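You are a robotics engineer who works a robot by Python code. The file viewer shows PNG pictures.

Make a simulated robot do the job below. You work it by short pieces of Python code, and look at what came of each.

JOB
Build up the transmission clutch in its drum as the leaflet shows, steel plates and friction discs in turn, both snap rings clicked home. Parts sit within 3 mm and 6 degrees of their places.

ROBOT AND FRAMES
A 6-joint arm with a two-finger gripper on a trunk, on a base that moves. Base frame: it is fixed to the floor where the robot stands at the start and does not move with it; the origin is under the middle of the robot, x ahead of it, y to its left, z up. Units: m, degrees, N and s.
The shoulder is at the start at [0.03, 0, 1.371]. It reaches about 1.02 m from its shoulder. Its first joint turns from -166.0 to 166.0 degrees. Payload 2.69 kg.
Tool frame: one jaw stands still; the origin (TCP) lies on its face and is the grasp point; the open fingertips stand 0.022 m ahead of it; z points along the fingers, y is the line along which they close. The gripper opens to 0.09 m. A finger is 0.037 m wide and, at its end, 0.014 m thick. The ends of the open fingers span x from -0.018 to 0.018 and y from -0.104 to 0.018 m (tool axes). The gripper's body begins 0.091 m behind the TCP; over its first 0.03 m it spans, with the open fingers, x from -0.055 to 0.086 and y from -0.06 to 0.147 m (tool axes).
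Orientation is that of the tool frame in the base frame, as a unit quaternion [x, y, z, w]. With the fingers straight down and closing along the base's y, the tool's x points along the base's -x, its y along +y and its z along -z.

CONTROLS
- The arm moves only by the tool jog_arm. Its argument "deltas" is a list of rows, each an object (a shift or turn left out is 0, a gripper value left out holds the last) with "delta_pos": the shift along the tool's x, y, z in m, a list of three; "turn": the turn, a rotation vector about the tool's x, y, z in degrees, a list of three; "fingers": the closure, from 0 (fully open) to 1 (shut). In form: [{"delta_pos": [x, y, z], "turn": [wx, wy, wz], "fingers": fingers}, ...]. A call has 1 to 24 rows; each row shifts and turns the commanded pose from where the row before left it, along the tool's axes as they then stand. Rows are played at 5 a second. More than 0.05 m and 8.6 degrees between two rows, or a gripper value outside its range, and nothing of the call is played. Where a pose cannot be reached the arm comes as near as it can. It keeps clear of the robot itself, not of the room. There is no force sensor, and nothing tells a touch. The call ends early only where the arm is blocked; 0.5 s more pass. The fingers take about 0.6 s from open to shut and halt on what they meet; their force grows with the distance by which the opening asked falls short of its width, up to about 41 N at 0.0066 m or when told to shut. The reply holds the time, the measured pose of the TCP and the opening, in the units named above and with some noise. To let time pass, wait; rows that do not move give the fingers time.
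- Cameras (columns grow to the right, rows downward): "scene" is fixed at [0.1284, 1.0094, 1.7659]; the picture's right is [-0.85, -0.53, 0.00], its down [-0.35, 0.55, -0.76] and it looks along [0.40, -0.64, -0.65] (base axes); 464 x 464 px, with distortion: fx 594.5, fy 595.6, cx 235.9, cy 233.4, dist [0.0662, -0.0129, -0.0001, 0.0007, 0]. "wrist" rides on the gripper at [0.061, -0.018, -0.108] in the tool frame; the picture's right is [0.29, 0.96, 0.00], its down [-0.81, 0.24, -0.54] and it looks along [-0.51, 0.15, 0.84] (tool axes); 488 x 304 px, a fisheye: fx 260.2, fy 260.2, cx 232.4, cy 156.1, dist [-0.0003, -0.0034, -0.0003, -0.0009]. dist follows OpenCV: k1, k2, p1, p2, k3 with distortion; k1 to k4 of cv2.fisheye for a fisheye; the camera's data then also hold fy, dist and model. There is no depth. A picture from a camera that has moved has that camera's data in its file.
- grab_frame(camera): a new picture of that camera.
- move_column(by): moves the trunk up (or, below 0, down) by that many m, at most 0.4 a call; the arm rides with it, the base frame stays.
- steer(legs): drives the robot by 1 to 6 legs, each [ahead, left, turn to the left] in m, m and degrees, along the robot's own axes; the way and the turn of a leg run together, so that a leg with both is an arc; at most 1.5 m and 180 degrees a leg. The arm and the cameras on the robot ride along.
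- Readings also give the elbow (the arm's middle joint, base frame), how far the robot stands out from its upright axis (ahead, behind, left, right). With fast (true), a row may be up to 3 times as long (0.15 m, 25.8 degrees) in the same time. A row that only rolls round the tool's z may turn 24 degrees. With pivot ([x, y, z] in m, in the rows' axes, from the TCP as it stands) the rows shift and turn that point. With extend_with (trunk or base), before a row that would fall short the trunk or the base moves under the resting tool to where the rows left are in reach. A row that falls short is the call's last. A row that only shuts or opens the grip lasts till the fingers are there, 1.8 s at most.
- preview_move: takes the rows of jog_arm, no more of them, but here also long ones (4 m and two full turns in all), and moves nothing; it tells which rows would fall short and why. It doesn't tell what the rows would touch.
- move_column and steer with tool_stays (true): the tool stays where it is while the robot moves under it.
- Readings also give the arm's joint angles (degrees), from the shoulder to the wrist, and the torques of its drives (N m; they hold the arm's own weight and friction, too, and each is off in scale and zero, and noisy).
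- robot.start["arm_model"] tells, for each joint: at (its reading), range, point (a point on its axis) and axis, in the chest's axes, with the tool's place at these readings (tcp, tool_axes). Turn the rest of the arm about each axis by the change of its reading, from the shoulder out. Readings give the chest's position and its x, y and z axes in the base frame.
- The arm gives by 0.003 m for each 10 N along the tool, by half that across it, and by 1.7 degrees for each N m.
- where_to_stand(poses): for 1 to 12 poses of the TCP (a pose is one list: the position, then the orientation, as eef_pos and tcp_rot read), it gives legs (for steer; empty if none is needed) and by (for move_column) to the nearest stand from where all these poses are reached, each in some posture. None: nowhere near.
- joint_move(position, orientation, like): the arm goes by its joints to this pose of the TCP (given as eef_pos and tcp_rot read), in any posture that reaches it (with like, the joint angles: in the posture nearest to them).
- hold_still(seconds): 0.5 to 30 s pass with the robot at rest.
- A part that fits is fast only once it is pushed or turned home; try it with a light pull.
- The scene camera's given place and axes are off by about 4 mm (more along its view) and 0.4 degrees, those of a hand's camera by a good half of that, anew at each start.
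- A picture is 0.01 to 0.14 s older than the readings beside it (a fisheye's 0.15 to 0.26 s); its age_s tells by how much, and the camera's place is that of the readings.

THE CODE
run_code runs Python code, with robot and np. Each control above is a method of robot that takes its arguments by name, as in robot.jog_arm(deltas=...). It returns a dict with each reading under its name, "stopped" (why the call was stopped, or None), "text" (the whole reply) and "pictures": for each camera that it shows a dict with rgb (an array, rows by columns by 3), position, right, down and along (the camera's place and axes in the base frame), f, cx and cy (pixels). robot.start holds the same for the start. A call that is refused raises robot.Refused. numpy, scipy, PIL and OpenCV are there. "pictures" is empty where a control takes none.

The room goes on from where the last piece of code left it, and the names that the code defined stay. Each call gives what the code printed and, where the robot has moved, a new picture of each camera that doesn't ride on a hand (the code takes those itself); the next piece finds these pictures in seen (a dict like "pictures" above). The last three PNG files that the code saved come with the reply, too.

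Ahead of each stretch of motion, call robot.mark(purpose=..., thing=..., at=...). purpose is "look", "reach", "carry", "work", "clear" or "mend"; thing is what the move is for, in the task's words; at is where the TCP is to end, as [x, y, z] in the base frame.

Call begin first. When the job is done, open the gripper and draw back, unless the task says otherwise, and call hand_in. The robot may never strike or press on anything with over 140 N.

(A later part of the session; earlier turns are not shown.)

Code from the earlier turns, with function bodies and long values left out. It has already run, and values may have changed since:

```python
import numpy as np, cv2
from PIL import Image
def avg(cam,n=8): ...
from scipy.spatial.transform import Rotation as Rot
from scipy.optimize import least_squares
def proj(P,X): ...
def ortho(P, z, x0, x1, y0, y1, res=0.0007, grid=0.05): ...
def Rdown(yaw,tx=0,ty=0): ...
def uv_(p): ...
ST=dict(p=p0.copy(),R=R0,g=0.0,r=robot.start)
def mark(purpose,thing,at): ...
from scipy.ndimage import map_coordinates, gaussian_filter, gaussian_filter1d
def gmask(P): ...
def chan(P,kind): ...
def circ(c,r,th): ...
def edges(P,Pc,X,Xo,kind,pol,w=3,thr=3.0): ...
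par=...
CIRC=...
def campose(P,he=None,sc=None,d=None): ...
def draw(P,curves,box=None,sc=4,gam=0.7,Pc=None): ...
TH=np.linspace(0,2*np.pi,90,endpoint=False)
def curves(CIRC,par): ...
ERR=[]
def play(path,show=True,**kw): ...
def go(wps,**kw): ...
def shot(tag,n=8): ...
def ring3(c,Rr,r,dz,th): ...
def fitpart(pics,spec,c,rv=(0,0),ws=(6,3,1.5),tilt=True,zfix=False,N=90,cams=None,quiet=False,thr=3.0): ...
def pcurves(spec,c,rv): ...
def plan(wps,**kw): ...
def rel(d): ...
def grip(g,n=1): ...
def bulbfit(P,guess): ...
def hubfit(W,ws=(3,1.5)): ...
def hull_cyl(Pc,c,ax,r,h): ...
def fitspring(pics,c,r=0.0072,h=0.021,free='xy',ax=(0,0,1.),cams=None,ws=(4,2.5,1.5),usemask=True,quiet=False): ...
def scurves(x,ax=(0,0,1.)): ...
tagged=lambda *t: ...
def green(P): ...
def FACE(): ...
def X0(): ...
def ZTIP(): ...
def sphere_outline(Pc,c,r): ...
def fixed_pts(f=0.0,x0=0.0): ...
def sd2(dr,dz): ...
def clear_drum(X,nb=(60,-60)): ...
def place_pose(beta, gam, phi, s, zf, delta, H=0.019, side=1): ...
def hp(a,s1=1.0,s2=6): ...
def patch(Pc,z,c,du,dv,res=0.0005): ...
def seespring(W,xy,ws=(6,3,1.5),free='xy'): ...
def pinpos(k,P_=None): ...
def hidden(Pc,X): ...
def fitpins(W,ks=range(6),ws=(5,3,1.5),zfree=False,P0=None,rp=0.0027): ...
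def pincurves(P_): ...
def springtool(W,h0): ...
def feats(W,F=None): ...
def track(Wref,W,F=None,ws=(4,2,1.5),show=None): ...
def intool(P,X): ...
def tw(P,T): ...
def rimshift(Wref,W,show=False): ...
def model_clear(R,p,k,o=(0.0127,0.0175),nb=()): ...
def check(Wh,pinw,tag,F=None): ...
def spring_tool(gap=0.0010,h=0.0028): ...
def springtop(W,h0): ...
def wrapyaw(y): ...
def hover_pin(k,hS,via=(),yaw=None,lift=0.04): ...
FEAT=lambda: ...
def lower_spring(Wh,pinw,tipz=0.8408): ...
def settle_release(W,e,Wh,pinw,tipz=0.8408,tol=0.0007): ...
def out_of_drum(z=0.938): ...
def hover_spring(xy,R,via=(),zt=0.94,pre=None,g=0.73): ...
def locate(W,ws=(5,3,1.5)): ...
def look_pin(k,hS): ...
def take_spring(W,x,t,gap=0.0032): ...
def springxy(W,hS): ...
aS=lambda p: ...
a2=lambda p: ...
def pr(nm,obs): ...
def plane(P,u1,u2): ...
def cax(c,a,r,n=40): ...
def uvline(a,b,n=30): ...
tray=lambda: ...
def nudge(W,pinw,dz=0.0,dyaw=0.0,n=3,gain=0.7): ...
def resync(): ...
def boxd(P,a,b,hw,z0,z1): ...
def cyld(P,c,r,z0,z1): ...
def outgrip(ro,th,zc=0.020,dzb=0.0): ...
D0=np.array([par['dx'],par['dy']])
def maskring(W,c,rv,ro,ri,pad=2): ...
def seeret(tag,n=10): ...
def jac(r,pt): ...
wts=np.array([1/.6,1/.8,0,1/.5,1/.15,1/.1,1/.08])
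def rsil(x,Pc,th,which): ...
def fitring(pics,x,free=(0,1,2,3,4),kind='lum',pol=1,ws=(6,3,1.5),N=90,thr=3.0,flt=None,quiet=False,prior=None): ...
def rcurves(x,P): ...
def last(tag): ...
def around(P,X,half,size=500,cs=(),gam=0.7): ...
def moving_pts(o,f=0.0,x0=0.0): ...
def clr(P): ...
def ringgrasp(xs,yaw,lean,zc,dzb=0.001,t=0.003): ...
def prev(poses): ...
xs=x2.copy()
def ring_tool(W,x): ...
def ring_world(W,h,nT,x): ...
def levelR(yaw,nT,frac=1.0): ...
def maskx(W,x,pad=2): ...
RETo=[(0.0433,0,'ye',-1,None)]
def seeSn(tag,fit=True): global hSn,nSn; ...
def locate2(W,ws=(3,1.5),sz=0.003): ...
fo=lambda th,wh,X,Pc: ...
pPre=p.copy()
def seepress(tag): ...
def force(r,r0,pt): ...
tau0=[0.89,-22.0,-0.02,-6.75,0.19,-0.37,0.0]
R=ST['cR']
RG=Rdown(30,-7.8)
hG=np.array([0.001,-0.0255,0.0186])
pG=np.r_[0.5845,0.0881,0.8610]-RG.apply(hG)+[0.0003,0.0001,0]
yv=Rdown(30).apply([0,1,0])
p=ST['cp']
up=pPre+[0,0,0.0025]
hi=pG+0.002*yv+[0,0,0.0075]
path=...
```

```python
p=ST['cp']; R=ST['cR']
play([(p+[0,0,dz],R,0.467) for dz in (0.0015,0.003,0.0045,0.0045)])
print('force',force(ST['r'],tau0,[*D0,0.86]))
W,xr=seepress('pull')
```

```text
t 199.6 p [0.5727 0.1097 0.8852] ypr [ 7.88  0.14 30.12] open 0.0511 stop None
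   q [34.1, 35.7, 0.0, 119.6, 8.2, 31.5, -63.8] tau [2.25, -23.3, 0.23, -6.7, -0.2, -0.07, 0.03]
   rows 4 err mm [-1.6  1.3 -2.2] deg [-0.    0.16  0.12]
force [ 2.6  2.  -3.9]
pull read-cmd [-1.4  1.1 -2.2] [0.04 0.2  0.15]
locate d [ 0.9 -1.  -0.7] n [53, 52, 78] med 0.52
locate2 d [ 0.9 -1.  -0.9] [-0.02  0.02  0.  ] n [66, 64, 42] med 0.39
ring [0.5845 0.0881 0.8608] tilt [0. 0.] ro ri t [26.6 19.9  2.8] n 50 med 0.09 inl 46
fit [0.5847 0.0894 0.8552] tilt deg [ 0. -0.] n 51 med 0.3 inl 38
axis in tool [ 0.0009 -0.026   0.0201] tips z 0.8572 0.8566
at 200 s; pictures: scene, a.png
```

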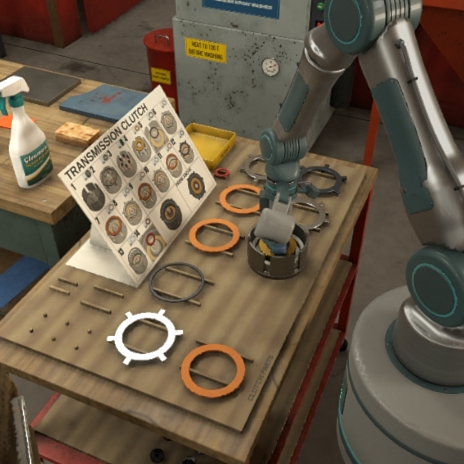

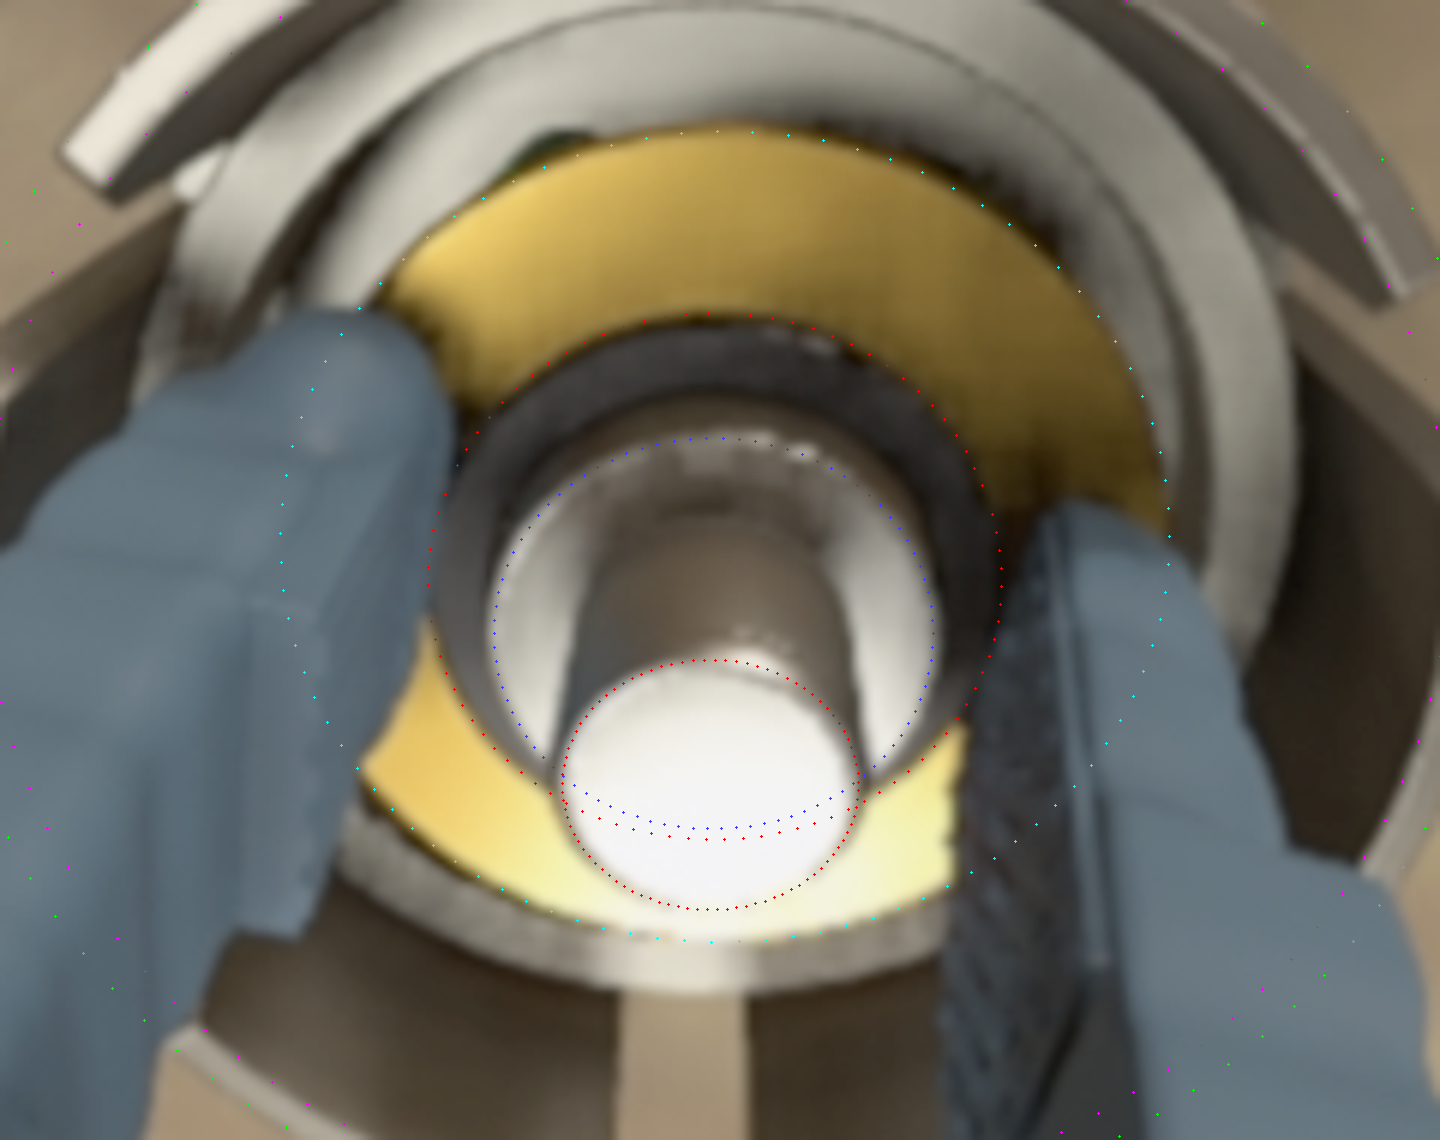

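```python
STL=dict(ro=0.0618,ri=0.0454,rt=0.076,w=0.012,t=0.003)
def plate_segs(x,G):
    """x=[cx,cy,cz(top),rx,ry,phi]; returns list of (points, outward normals, name) in the world"""
    Rr=Rot.from_rotvec([x[3],x[4],0]); out=[]; ha=np.arcsin(G['w']/2/G['ro']) if G['w'] else 0
    def add(P,N,nm): out.append((x[:3]+Rr.apply(np.c_[P,np.zeros(len(P))]),Rr.apply(np.c_[N,np.zeros(len(N))]),nm))
    for k in range(6):
        a=x[5]+k*np.pi/3; e=np.array([np.cos(a),np.sin(a)]); f=np.array([-e[1],e[0]])
        th=np.linspace(a+ha+.04,a+np.pi/3-ha-.04,12); c=np.c_[np.cos(th),np.sin(th)]; add(G['ro']*c,c,'o')
        th=np.linspace(a,a+np.pi/3,13)[:-1]; c=np.c_[np.cos(th),np.sin(th)]; add(G['ri']*c,-c,'i')
        if G['w']:
            s=np.linspace(G['ro']+.002,G['rt']-.002,6)
            for sg in(-1,1): add(np.outer(s,e)+sg*G['w']/2*f,np.tile(sg*f,(6,1)),'s')
            s=np.linspace(-G['w']/2+.002,G['w']/2-.002,4); add(np.outer(s,f)+G['rt']*e,np.tile(e,(4,1)),'e')
    return out
def psil(x,G,Pc):
    up=Rot.from_rotvec([x[3],x[4],0]).apply([0,0,1])
    return [(X-np.outer((((Pc['position']-X)*N).sum(1)>0)*G['t'],up),N,nm) for X,N,nm in plate_segs(x,G)]
def fitplate(pics,x,G,free=(0,1,2,5),gfree=(),kind='grey',pol=-1,ws=(6,3,1.5),thr=2.5,quiet=False,vis=None,prior=None):
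    x=np.array(x,float); G=dict(G); xi=x.copy(); cams=[campose(P) for P in pics]; free=list(free); sc=np.array([.001,.001,.001,.02,.02,.02]); nf=len(free); g0=np.array([G[k] for k in gfree])
    def unp(y):
        z=x.copy(); z[free]=y[:nf]; H=dict(G); H.update(zip(gfree,y[nf:])); return z,H
    for w in ws:
        obs=[]
        for P,Pc in zip(pics,cams):
            U,Nn,OK=[],[],[]
            for X,N,nm in psil(x,G,Pc):
                u,n,ok=edges(P,Pc,X,X+.002*N,kind,pol,w if P['model']=='fisheye' else max(1.2,w/2.5),thr)
                if vis: ok&=vis(X,nm,Pc)
                U.append(u); Nn.append(n); OK.append(ok)
            ok=np.concatenate(OK); obs.append((Pc,np.vstack(U)[ok],np.vstack(Nn)[ok],ok))
        def res(y,raw=False):
            z,H=unp(y); e=np.concatenate([((proj(Pc,np.vstack([s[0] for s in psil(z,H,Pc)])[ok])-u)*n).sum(1) for Pc,u,n,ok in obs])
            if raw: return e
            return np.r_[np.sign(e)*np.sqrt(np.log1p((e/max(.4,w/5))**2)),((z-xi)/sc*(0.05 if prior is None else np.array(prior)))[free],(y[nf:]-g0)*50]
        y=least_squares(res,np.r_[x[free],[G[k] for k in gfree]],x_scale=np.r_[sc[free],[.001]*len(gfree)],max_nfev=30).x; e=res(y,True); x,G=unp(y)
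    if not quiet: print('plate',x[:3],'tilt',np.degrees(x[3:5]).round(1),'phi',np.degrees(x[5]).round(2),{k:round(G[k]*1000,1) for k in gfree},'n',len(e),'med',np.median(abs(e)).round(2),'inl',(abs(e)<.6).sum())
    return x,G
def plcurves(x,G,P): return [np.vstack([s[0] for s in psil(x,G,campose(P))])]
def tabangle(P,c,z,kind='grey'):
    th=np.radians(np.arange(0,360,.5)); Pc=campose(P); I=0
    for r in (0.066,0.069,0.072): u=proj(Pc,circ([c[0],c[1],z],r,th)); I=I+map_coordinates(chan(P,kind),[u[:,1],u[:,0]],order=1,mode='nearest')
    return np.angle(((I-I.mean())*np.exp(6j*th)).sum())/6
Sn=avg('scene',16)
x=np.r_[0.698,0.438,0.8197,0,0,0]; x[5]=tabangle(Sn,x,0.819); print(np.degrees(x[5]))
s1,G=fitplate([Sn],x,STL,free=(0,1,5),ws=(8,4,3)); s1,G=fitplate([Sn],s1,STL,free=(0,1,5),gfree=('ro','ri','rt','w'),ws=(3,3))
Image.fromarray(np.hstack([around(Sn,s1[:3],45,800,plcurves(s1,G,Sn),1.0),around(Sn,s1[:3],45,800,[],1.0)])).save('a.png')
```

```text
-21.88152349540862
plate [0.6974 0.4362 0.8197] tilt [0. 0.] phi -21.7 {} n 193 med 0.51 inl 110
plate [0.6994 0.4362 0.8197] tilt [0. 0.] phi -22.14 {'ro': np.float64(59.6), 'ri': np.float64(47.8), 'rt': np.float64(74.6), 'w': np.float64(8.4)} n 239 med 0.24 inl 205
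at 200 s; pictures: a.png
```

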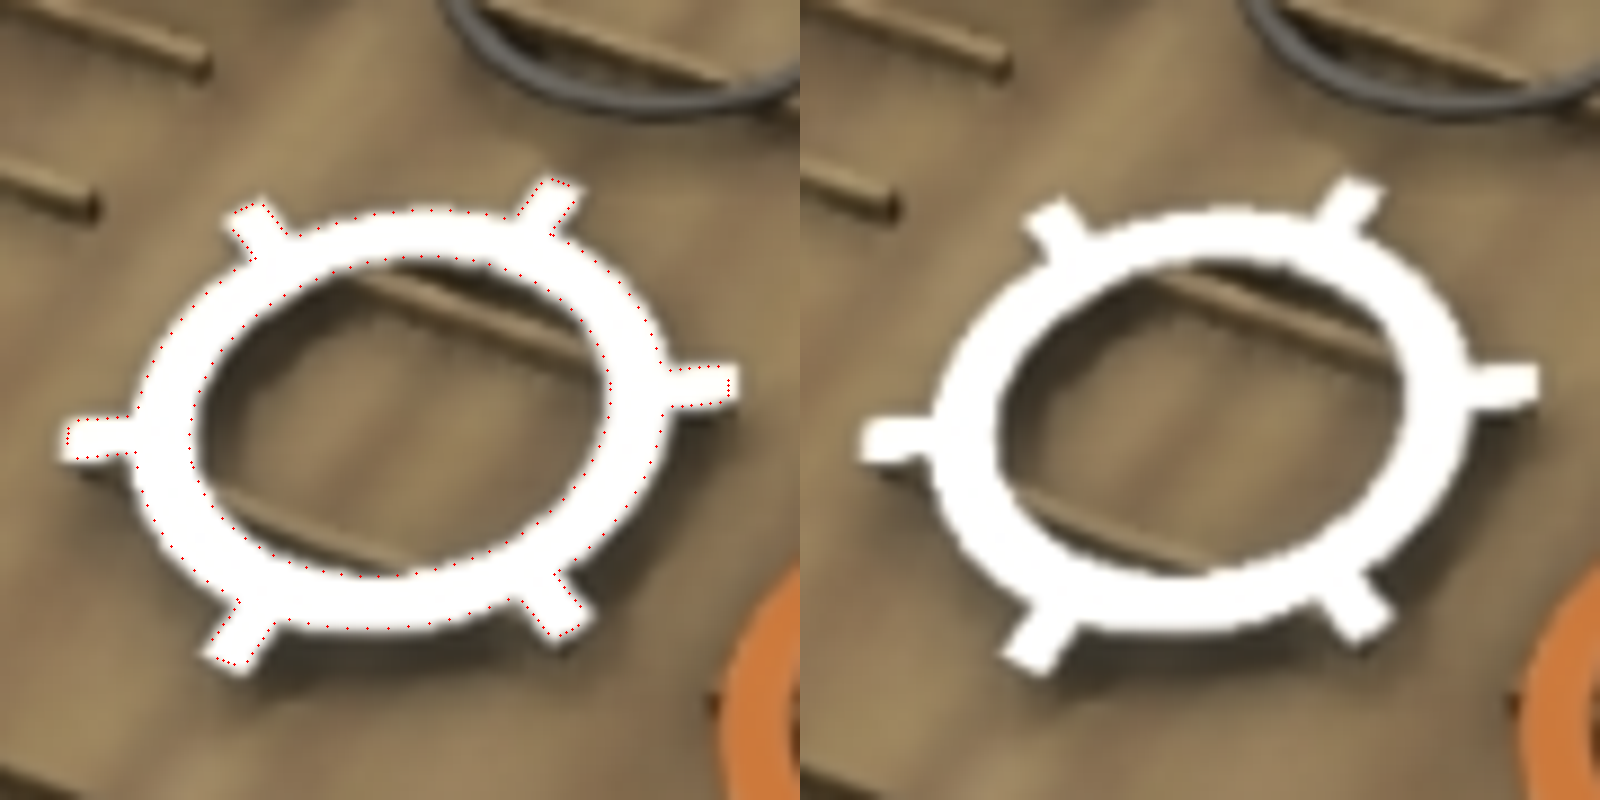

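```python
p=ST['cp']; R=ST['cR']; mark('clear','small snap ring',p+[0,0,0.05])
play([(p+[0,0,-0.002],R,0.467),(p+[0,0,-0.0025],R,0.37),(p+[0,0,-0.002]+0.0015*yv,R,0.37),(p+[0,0,0.001]+0.002*yv,R,0.37)])
cI=np.array([0.001,-0.0287,0.0132]); YI=98.5; RI=Rdown(YI,-8); yI=Rdown(YI).apply([0,1,0])
s1[:2]=[0.6987,0.4365]; pI=s1[:3]-RI.apply(cI); p=ST['cp']
mark('reach','steel plate',pI)
go([(p+[0,0,0.048],),(np.r_[p[:2]*0.7+pI[:2]*0.3,0.935],Rdown(55,-8),0.49),(pI-0.005*yI+[0,0,0.07],RI),(pI-0.005*yI+[0,0,0.04],)],v=0.2,acc=0.4,blend=0.02,w=40)
W=shot('hovP1',10); W['d']=np.zeros(6)
x,G=fitplate([W],s1,STL,free=(0,1,5),ws=(8,4,2)); x,G=fitplate([W],x,STL,free=(0,1,5),gfree=('ro','ri','rt','w'),ws=(3,1.5)); print(intool(W,x[:3]))
Image.fromarray(draw(W,plcurves(x,G,W),(0,0,400,260),3.5,1.0)).save('a.png')
```

```text
t 201.1 p [0.573  0.1096 0.8886] ypr [ 7.87  0.14 30.09] open 0.0562 stop None
   q [33.9, 35.4, 0.0, 119.6, 8.0, 31.8, -63.4] tau [0.25, -21.34, -0.13, -5.42, 0.16, 0.23, 0.04]
   rows 4 err mm [-0.3 -0.5  0.2] deg [-0.01  0.16  0.09]
t 205.1 p [0.6762 0.4349 0.8751] ypr [ 8.06  0.14 98.38] open 0.045 stop None
   q [-8.2, 44.2, 0.0, 102.1, 1.4, 41.4, -83.8] tau [0.37, -25.85, -0.03, -6.68, 0.23, 0.18, -0.13]
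   rows 14 err mm [-1.   0.6 -1.7] deg [-0.15  0.04 -0.12]
hovP1 read-cmd [-1.  -0.6 -1.4] [-0.11  0.04 -0.06]
plate [0.6971 0.4364 0.8197] tilt [0. 0.] phi -22.34 {} n 92 med 0.63 inl 43
plate [0.6972 0.4363 0.8197] tilt [0. 0.] phi -22.28 {'ro': np.float64(61.3), 'ri': np.float64(46.3), 'rt': np.float64(76.3), 'w': np.float64(11.8)} n 86 med 0.33 inl 68
[ 0.0005 -0.0287  0.0522]
at 205 s; pictures: scene, a.png
```

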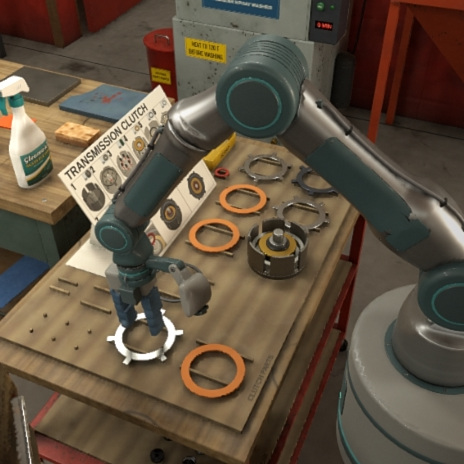

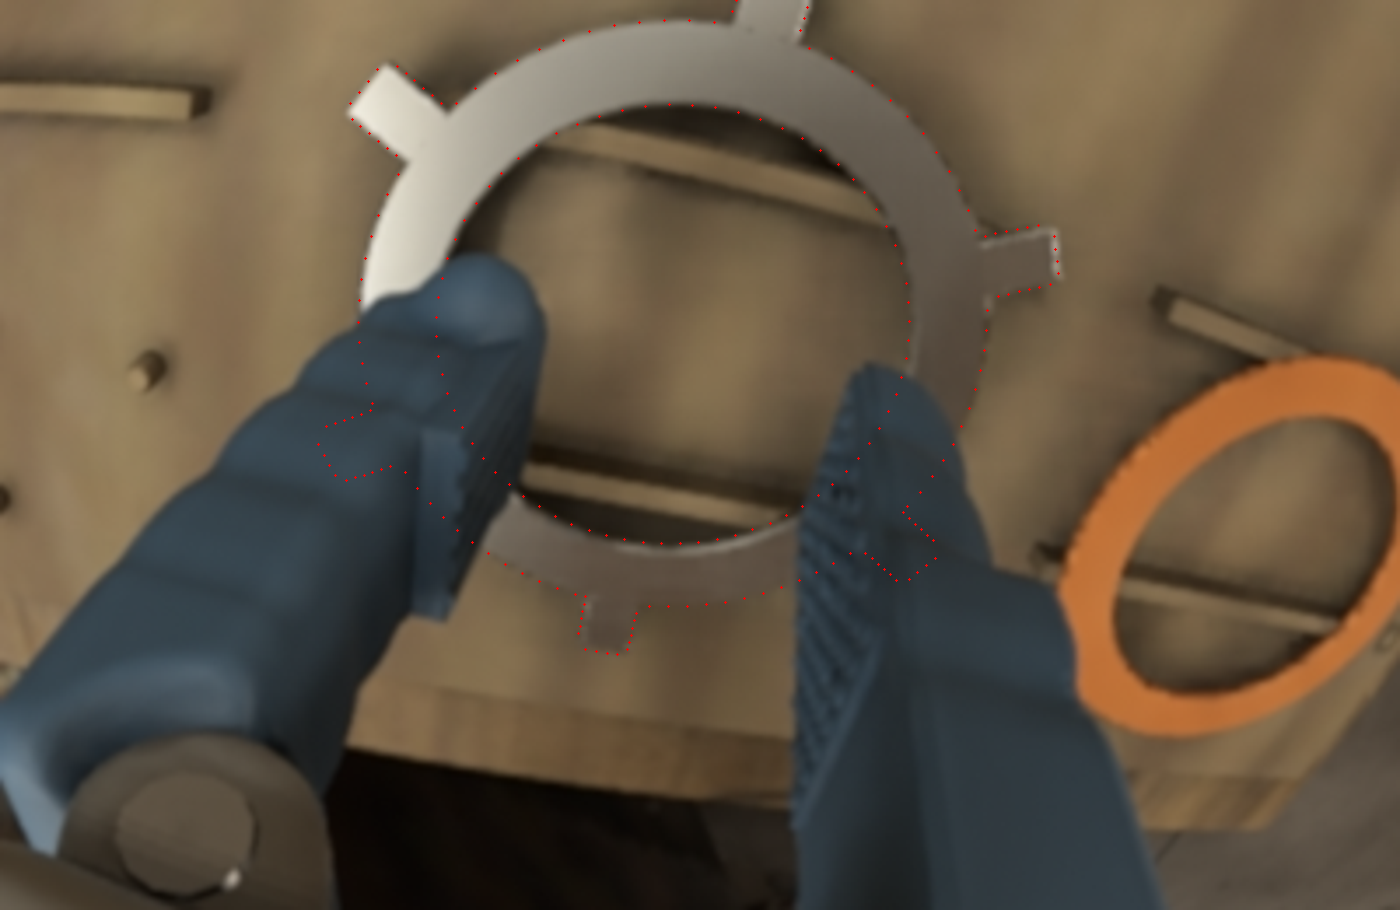

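```python
STL.update(ro=0.0615,ri=0.0460,rt=0.0763,w=0.012)
def into_bore(W,c,g0=0.49,g1=0.31,dz=0.0,back=0.005):
    R=ST['cR']; yv=R.apply([0,1,0]); yv[2]=0; yv/=np.linalg.norm(yv)
    off=(W['pe']-W['cp'])*0.5; p1=np.array(c)-R.apply(cI)-off*[1,1,0]+[0,0,dz]; p0=p1-back*yv
    path=plan([(p0+[0,0,0.018],),(p0,)],p=ST['cp'],R=R,v=0.06,acc=0.2,blend=0.003)
    play(path); 
    if abs(ERR[-1][2])>3.0: print('CONTACT?'); return False
    play([(p0+0.5*back*yv,R,g0),(p1,R,g1)]+[(p1,R,g1)]*3); return True
ok=into_bore(W,x[:3],dz=0.0003)
W=shot('gripP1',10); W['d']=np.zeros(6)
x,G=fitplate([W],x,STL,free=(0,1,2,3,4,5),ws=(5,3,1.5),prior=[.05,.05,.5,.5,.5,.05]); print(intool(W,x[:3]))
Image.fromarray(draw(W,plcurves(x,G,W),(0,0,400,260),3.5,1.0)).save('a.png')
```

```text
t 206.3 p [0.6749 0.4326 0.8371] ypr [ 8.06  0.14 98.38] open 0.045 stop None
   q [-8.2, 48.4, 0.0, 101.7, 1.5, 37.6, -83.9] tau [-0.32, -25.82, -0.43, -6.23, 0.2, 0.06, -0.05]
   rows 5 err mm [-1.3 -1.8  0. ] deg [-0.15  0.04 -0.12]
t 207.4 p [0.6711 0.435  0.8365] ypr [ 8.06  0.14 98.38] open 0.0582 stop None
   q [-8.3, 48.0, 0.0, 102.6, 1.6, 37.1, -83.9] tau [1.33, -25.68, -0.18, -5.43, 0.07, 0.59, -0.06]
   rows 5 err mm [-0.2  1.4 -0.6] deg [-0.15  0.04 -0.12]
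gripP1 read-cmd [ 0.1  0.5 -0.4] [-0.06  0.05 -0.02]
plate [0.7002 0.4388 0.8201] tilt [ 0.  -0.3] phi -22.24 {} n 96 med 0.31 inl 71
[-0.0003 -0.0312  0.0123]
at 207 s; pictures: scene, a.png
```

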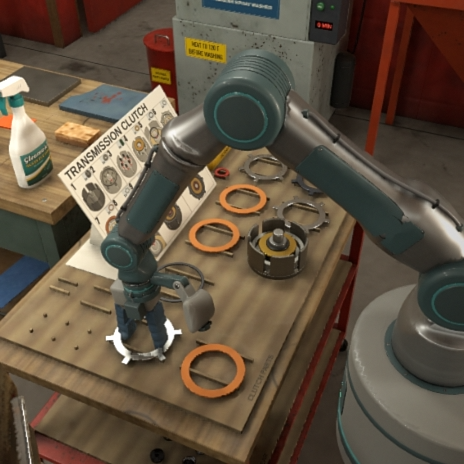

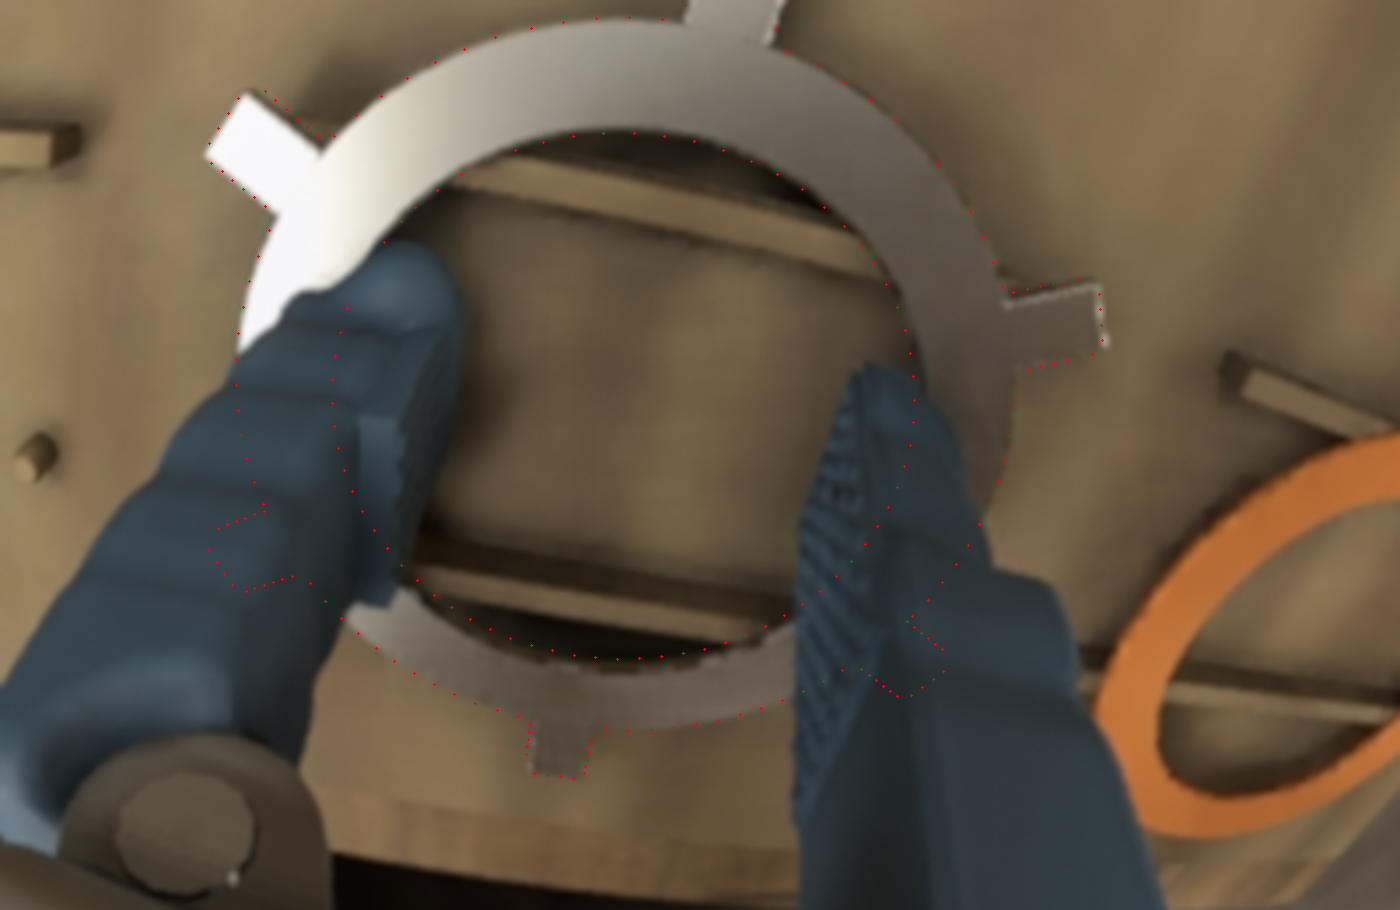

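```python
def plate_tool(W,x):
    d=W.get('d',np.zeros(6)); Rw=Rot.from_rotvec(d[3:])*W['Re']; return intool(W,x[:3]),Rw.inv()*Rot.from_rotvec([x[3],x[4],0])*Rot.from_rotvec([0,0,x[5]])
def plate_from(p,Rw,h,RT):
    Rp=Rw*RT; n=Rp.apply([0,0,1]); ax=np.cross([0,0,1],n); s=np.linalg.norm(ax); rv=ax/max(s,1e-9)*np.arcsin(s); ph=(Rot.from_rotvec(rv).inv()*Rp).as_rotvec()[2]
    return np.r_[p+Rw.apply(h),rv[:2],ph]
def plate_world(W,h,RT):
    d=W.get('d',np.zeros(6)); return plate_from(W['pe']+d[:3],Rot.from_rotvec(d[3:])*W['Re'],h,RT)
hPl,RT=plate_tool(W,x); p=ST['cp']
mark('carry','steel plate',np.r_[D0,0.866]-RI.apply(hPl))
go([(p+[0,0,0.045],)],v=0.08,acc=0.25)
W=shot('liftP1',10); W['d']=np.zeros(6)
x,G=fitplate([W],plate_world(W,hPl,RT),STL,free=(0,1,2,3,4,5),ws=(4,2,1.5),prior=[.05,.05,.5,.5,.5,.05]); print(intool(W,x[:3]))
Image.fromarray(draw(W,plcurves(x,G,W),(0,0,400,260),3.5,1.0)).save('a.png')
```

```text
t 208.8 p [0.6705 0.4332 0.8815] ypr [ 8.06  0.14 98.38] open 0.0582 stop None
   q [-8.4, 43.2, 0.0, 103.3, 1.4, 41.4, -83.6] tau [0.38, -26.07, 0.54, -6.67, 0.16, 0.04, 0.06]
   rows 5 err mm [-0.8 -0.4 -0.6] deg [-0.15  0.04 -0.12]
liftP1 read-cmd [-0.5 -0.5 -0.6] [-0.18  0.06 -0.02]
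plate [0.6996 0.4374 0.8651] tilt [ 0.  -0.3] phi -22.12 {} n 132 med 0.28 inl 95
[-0.     -0.0312  0.0121]
at 209 s; pictures: scene, a.png
```

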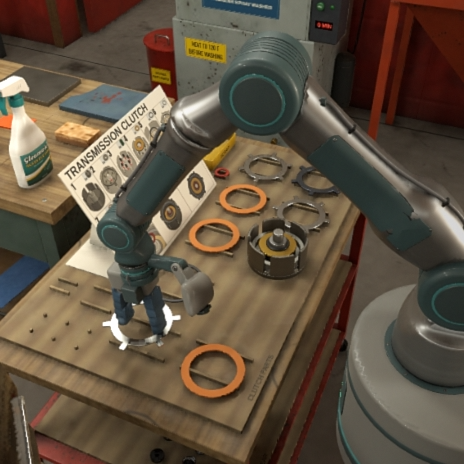

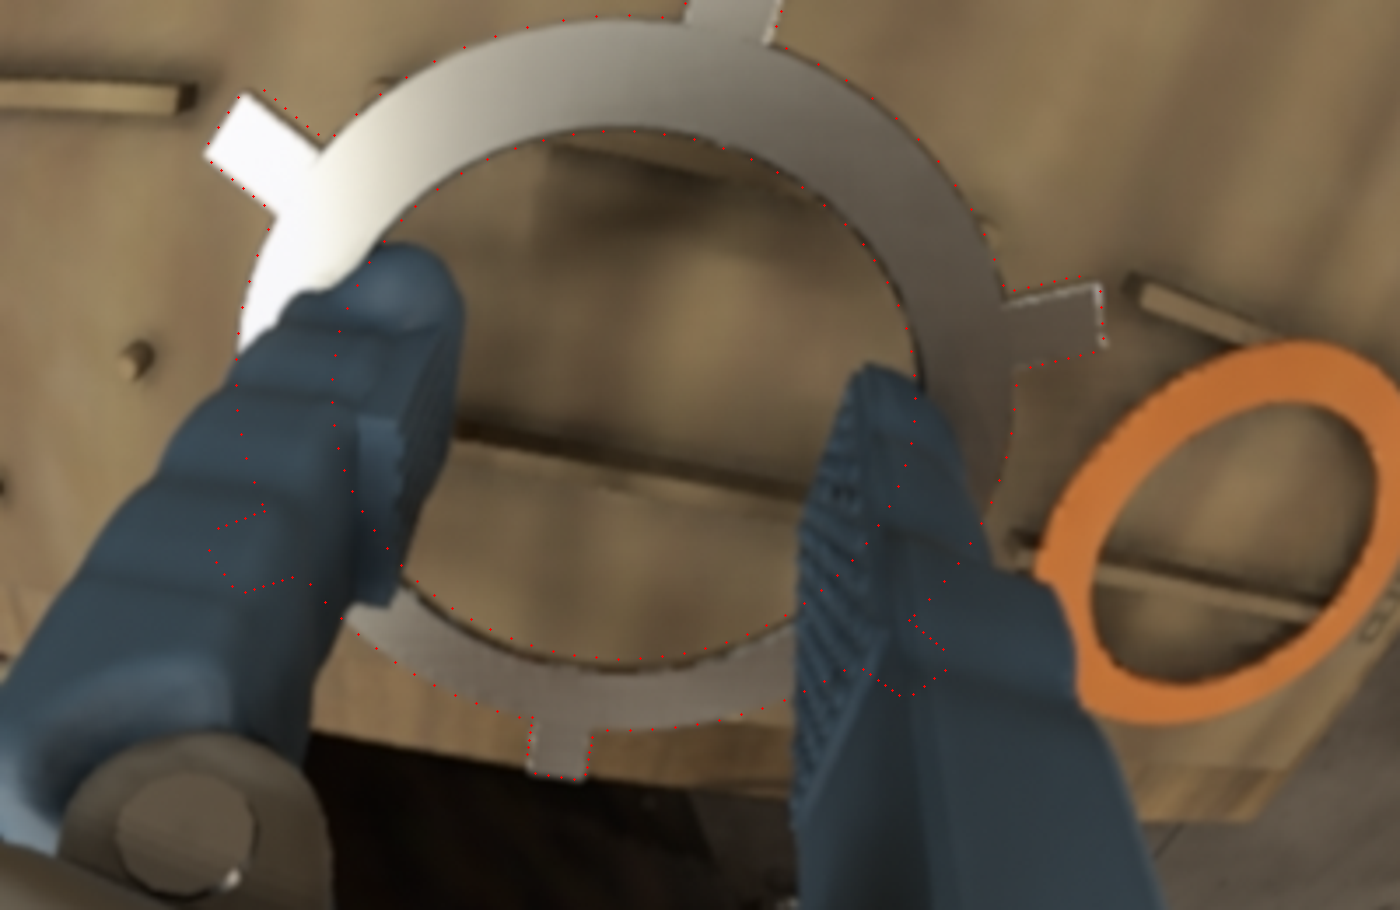

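```python
x,G=fitplate([W],x,STL,free=(0,1,3,4,5),gfree=('ro','ri','rt','w','t'),ws=(2,1.5),prior=[.05,.05,.5,.5,.5,.05]); print(intool(W,x[:3]))
hPl,RT=plate_tool(W,x); SLOT=np.radians(38.15); CT=np.array([0.5848,0.0888])
def wrap60(a): return (a+np.pi/6)%(np.pi/3)-np.pi/6
def maskplate(W,x,G,pad=2):
    Pc=campose(W); m=np.zeros(W['rgb'].shape[:2],np.uint8); Rr=Rot.from_rotvec([x[3],x[4],0])
    cv2.fillPoly(m,[np.int32(proj(Pc,ring3(x[:3],Rr,r,0,TH)).round()) for r in (G['ro'],G['ri'])],1)
    if G['w']:
        for k in range(6):
            q=(Rr*Rot.from_rotvec([0,0,x[5]+k*np.pi/3])).apply([[.06,-.006,0],[G['rt'],-.006,0],[G['rt'],.006,0],[.06,.006,0]])+x[:3]; cv2.fillPoly(m,[np.int32(proj(Pc,q).round())],1)
    W['mask']=gmask(W)|cv2.dilate(m,np.ones((2*pad+1,2*pad+1),np.uint8))
def slotlines():
    out=[]
    for k in range(6):
        Rk=Rot.from_rotvec([0,0,SLOT+k*np.pi/3])
        for sg in(-1,1):
            out+=[Rk.apply([np.sqrt(r*r-.0105**2),sg*.0105,0])+[*D0,par['dz']] for r in np.linspace(.0641,.0688,4)]
            out+=[Rk.apply([np.sqrt(.0641**2-.008**2),sg*.008,0])+[*D0,z] for z in np.linspace(.845,.87,6)]
    return np.array(out)
def seeplate(tag,G,n=10,box=(20,0,350,240)):
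    W=shot(tag,n); W['d']=np.zeros(6); x=plate_world(W,hPl,RT); maskplate(W,x,G); locate(W,ws=(6,3)); locate2(W); x=plate_world(W,hPl,RT)
    print('part',x[:3],'target-part mm',((CT-x[:2])*1000).round(1),'tab err deg',np.degrees(wrap60(SLOT-x[5])).round(2),'tilt',np.degrees(x[3:5]).round(1))
    Image.fromarray(draw(W,plcurves(x,G,W)+[slotlines()]+curves(CIRC[9:11]+CIRC[12:],par),box,4.3,0.8)).save('a.png'); return W,x
def carry_to_drum(x,G,zlook=0.887,via=(),dyaw=None):
    dy=wrap60(SLOT-x[5]) if dyaw is None else dyaw; R=Rot.from_rotvec([0,0,dy])*ST['cR']; tg=np.r_[CT,zlook]-R.apply(hPl); p=ST['cp']; zt=tg[2]+0.918-zlook
    wp=list(via) or [(np.r_[p[:2]*0.85+tg[:2]*0.15,zt],)]
    go(wp+[(np.r_[tg[:2],zt],R),(tg,)],v=0.16,acc=0.3,blend=0.015,w=30)
STL.update(t=0.0022)
carry_to_drum(x,STL)
W,x=seeplate('overP1',STL)
```

```text
plate [0.6997 0.4374 0.8651] tilt [-0.2 -0.3] phi -22.01 {'ro': np.float64(61.5), 'ri': np.float64(46.0), 'rt': np.float64(76.1), 'w': np.float64(11.8), 't': np.float64(0.9)} n 140 med 0.23 inl 119
[ 0.     -0.0312  0.0121]
t 212.5 p [0.5568 0.0832 0.9013] ypr [ 8.22  0.11 98.71] open 0.0582 stop None
   q [33.3, 33.3, 0.0, 120.4, -8.3, 33.1, -117.1] tau [0.67, -21.07, 0.26, -6.81, 0.05, 0.14, 0.1]
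   rows 16 err mm [ 0.9 -1.2 -2. ] deg [-0.14  0.2   0.05]
overP1 read-cmd [ 0.2 -1.3 -2. ] [-0.06  0.24  0.24]
locate d [ 0.1  0.8 -0.4] n [6, 39, 80] med 0.49
locate2 d [ 0.1  0.7 -0.5] [-0.01 -0.01  0.  ] n [10, 44, 50] med 0.45
part [0.585  0.0882 0.8844] target-part mm [-0.2  0.6] tab err deg -0.26 tilt [-0.1 -0.1]
at 213 s; pictures: scene, a.png
```

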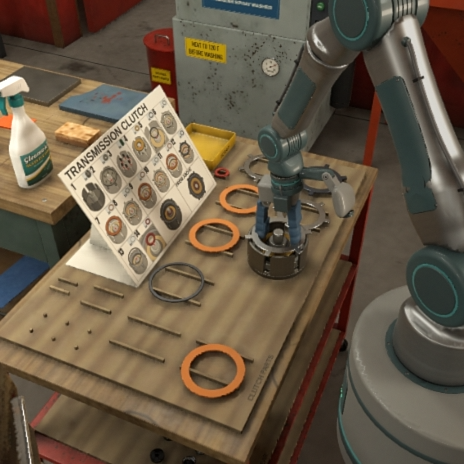

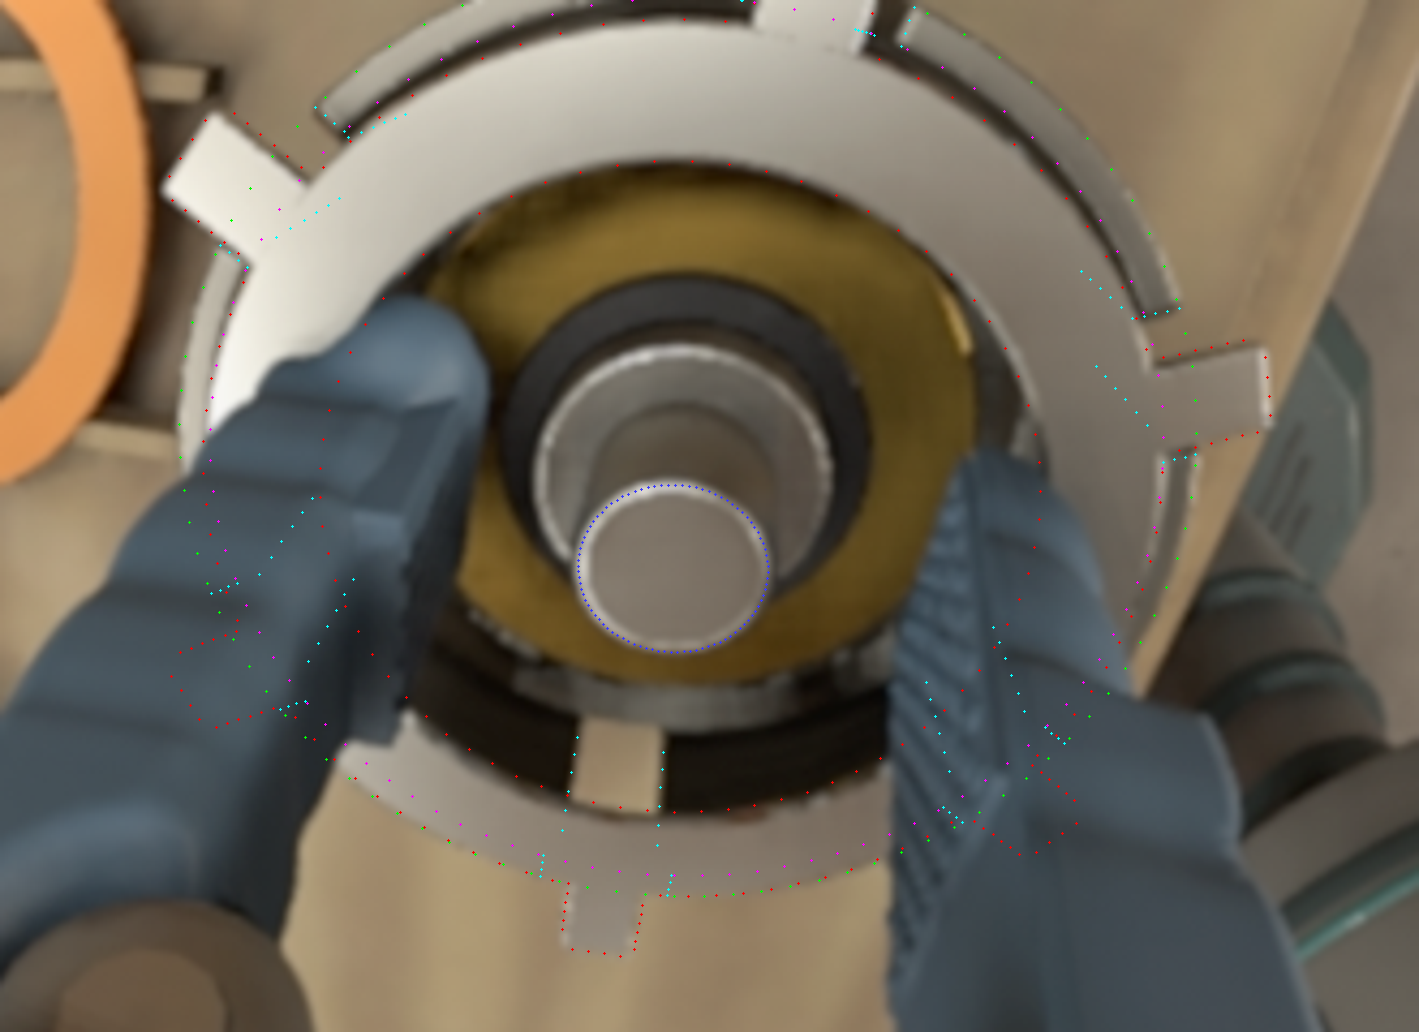

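```python
def lower_plate(x,G,ztop,tag):
    R=Rot.from_rotvec([0,0,wrap60(SLOT-x[5])*(0.8 if G['w'] else 0)])*ST['cR']; c=ST['cp']+ST['cR'].apply(hPl)+np.r_[(CT-x[:2])*0.8,ztop-x[2]]; tg=c-R.apply(hPl)
    go([(tg+[0,0,max(0.002,x[2]-ztop-0.003)],R),(tg,)],v=0.035,acc=0.15,blend=0.002)
    return seeplate(tag,G)
W,x=lower_plate(x,STL,0.8682,'inP1')
```

```text
t 213.8 p [0.5566 0.0827 0.8859] ypr [ 8.21 -0.07 98.94] open 0.0582 stop None
   q [33.3, 35.5, 0.0, 120.2, -8.8, 31.3, -116.7] tau [0.61, -22.42, 0.09, -5.59, 0.13, -0.09, 0.04]
   rows 4 err mm [ 0.9 -2.3 -1.2] deg [0.04 0.22 0.49]
inP1 read-cmd [ 1.  -2.5 -1.6] [0.07 0.23 0.48]
locate d [0.1 1.2 0.1] n [56, 59, 80] med 0.65
locate2 d [-0.   1.1  0.3] [0.01 0.02 0.  ] n [69, 54, 50] med 0.41
part [0.5855 0.0882 0.8694] target-part mm [-0.7  0.6] tab err deg -0.29 tilt [ 0.1 -0.1]
at 214 s; pictures: scene, a.png
```

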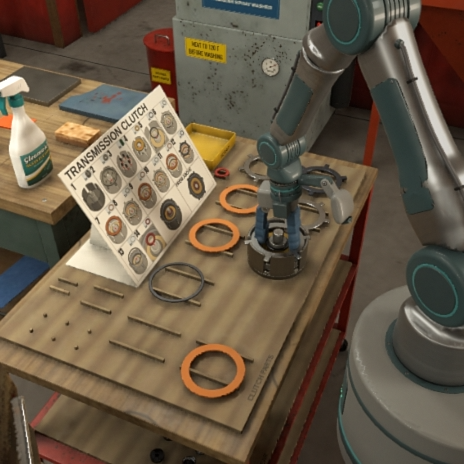

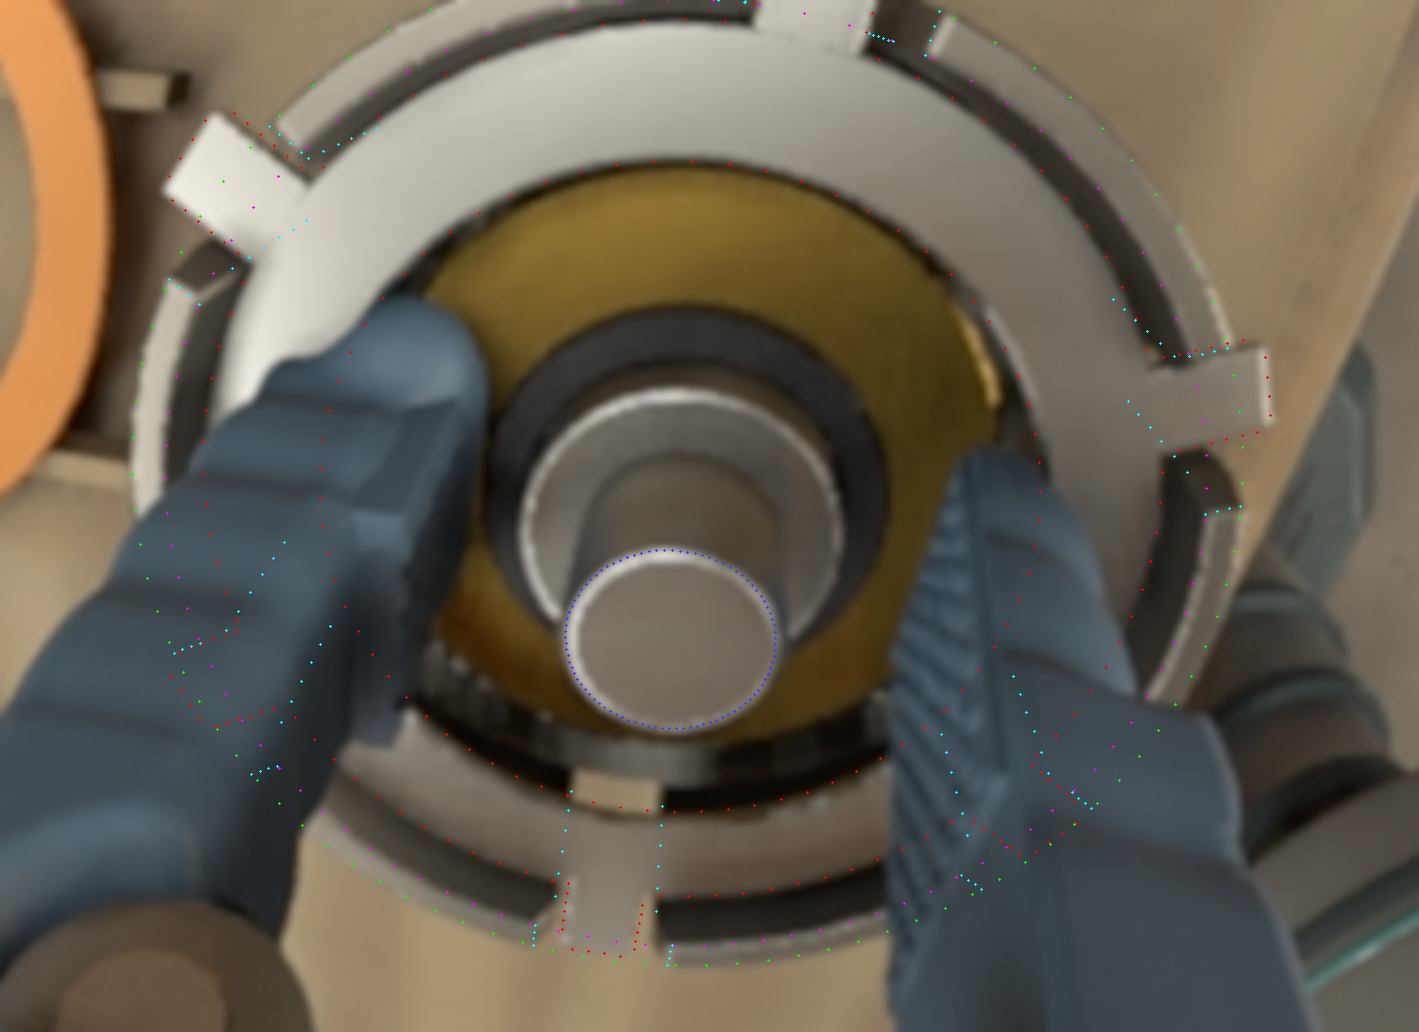

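```python
def release_plate(x,thing,dz=0.0,o=0.0542):
    p=ST['cp']+np.r_[(CT-x[:2])*0.8,dz]; R=ST['cR']; g=1-o/0.09
    path=[(p,R,ST['g'])]*2 if np.linalg.norm(p-ST['cp'])>0.0006 else []
    if path: play(path,show=False)
    mark('clear',thing,p+[0,0,0.06]); play([(p,R,g)]*4)
release_plate(x,'steel plate',dz=-0.001)
W=shot('relP1',10); W['d']=np.zeros(6); locate(W,ws=(6,3)); locate2(W)
x0=np.r_[CT,0.846,0,0,SLOT]
Image.fromarray(draw(W,plcurves(x0,STL,W)+curves(CIRC[9:11]+CIRC[12:],par),(20,0,350,240),4.3,0.8)).save('a.png')
```

```text
t 217.0 p [0.5576 0.0851 0.8856] ypr [ 7.67  0.39 98.72] open 0.0558 stop None
   q [33.2, 35.2, 0.0, 120.8, -8.9, 30.3, -116.2] tau [2.39, -19.29, 0.19, -2.06, -0.4, 1.73, 0.1]
   rows 4 err mm [ 2.5 -0.3 -0.5] deg [-0.34 -0.38  0.27]
relP1 read-cmd [ 2.  -0.8 -1.2] [-0.28 -0.35  0.22]
locate d [ 0.6  0.7 -0.5] n [58, 60, 80] med 0.51
locate2 d [ 0.5  0.7 -0.4] [0.01 0.02 0.  ] n [72, 54, 50] med 0.35
at 217 s; pictures: scene, a.png
```

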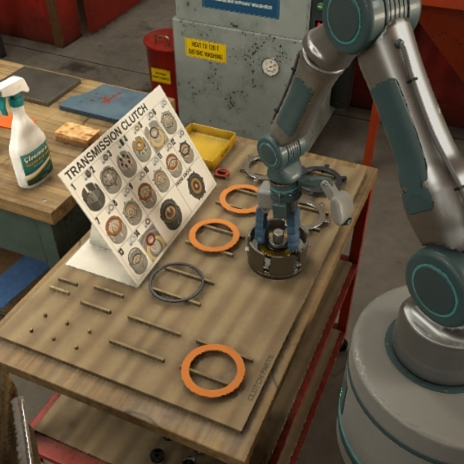

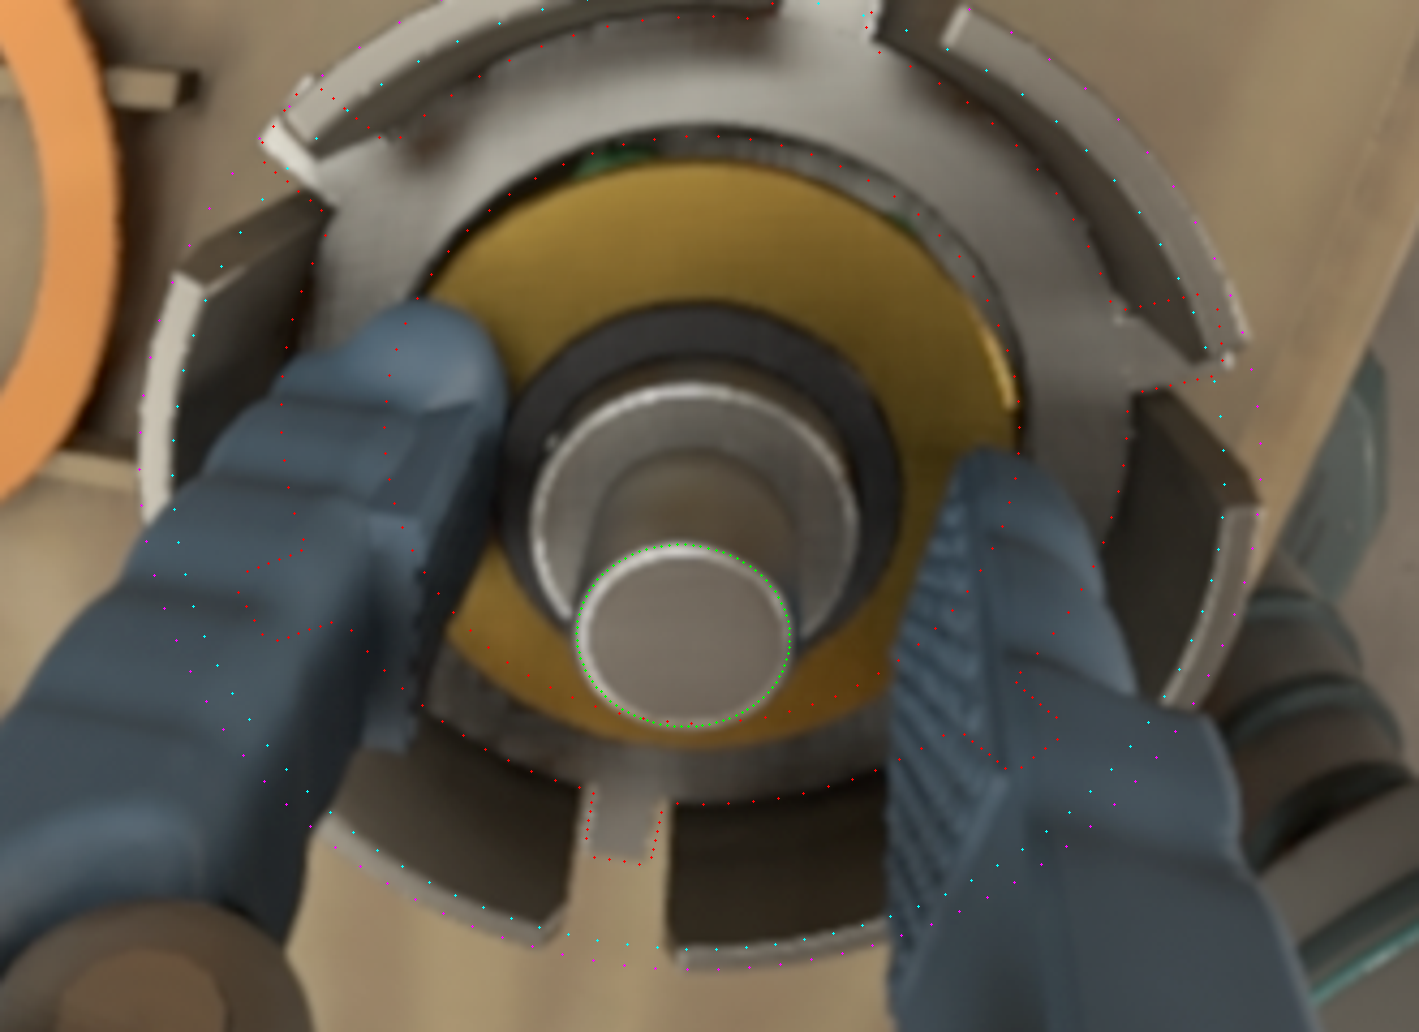

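```python
def unhidden(X,nm,Pc):
    C=Pc['position']; ok=np.ones(len(X),bool)
    for z,r0,r1 in ((0.8553,0,0.044),(0.8609,0,0.027),(0.8688,0,0.0205),(0.880,0,0.012),(0.892,0,0.012)):
        m=X[:,2]<z-0.0005; Q=X+(C-X)*((z-X[:,2])/(C[2]-X[:,2]))[:,None]; ok&=~(m&(np.hypot(*(Q[:,:2]-D0).T)<r1))
    for s in np.linspace(0.03,1,14):
        Q=X+(C-X)*(s*np.maximum(par['dz']-X[:,2],0)/(C[2]-X[:,2]))[:,None]; r=np.hypot(*(Q[:,:2]-D0).T); a=np.abs(wrap60(np.arctan2(Q[:,1]-D0[1],Q[:,0]-D0[0])-SLOT))*r
        ok&=~((r>0.0635)&(r<0.0695)&(a>0.0075))
    return ok
xa,_=fitplate([W],x0,STL,free=(0,1,2,5),kind='lum',pol=0,ws=(3,1.5),vis=unhidden)
Image.fromarray(draw(W,plcurves(xa,STL,W),(60,0,330,220),5,0.8)).save('b.png')
FR=dict(ro=0.0618,ri=0.0454,rt=0.076,w=0.0,t=0.003)
Sn=avg('scene',12); f1,_=fitplate([Sn],np.r_[par['f1x'],par['f1y'],0.8197,0,0,0],FR,free=(0,1),kind='or',ws=(8,4,3))
print(uv_(f1[:3]))
Image.fromarray((255*(ortho(campose(last('liftP1')),0.8168,0.45,0.63,0.35,0.52,0.0003,0.02)/255.)**.7).astype(np.uint8)).save('a.png')
```

```text
plate [0.5854 0.0874 0.847 ] tilt [0. 0.] phi 37.4 {} n 90 med 0.41 inl 60
plate [0.5355 0.4337 0.8197] tilt [0. 0.] phi 0.0 {} n 144 med 0.41 inl 133
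[0.5937 0.3498]
at 217 s; pictures: b.png, a.png
```

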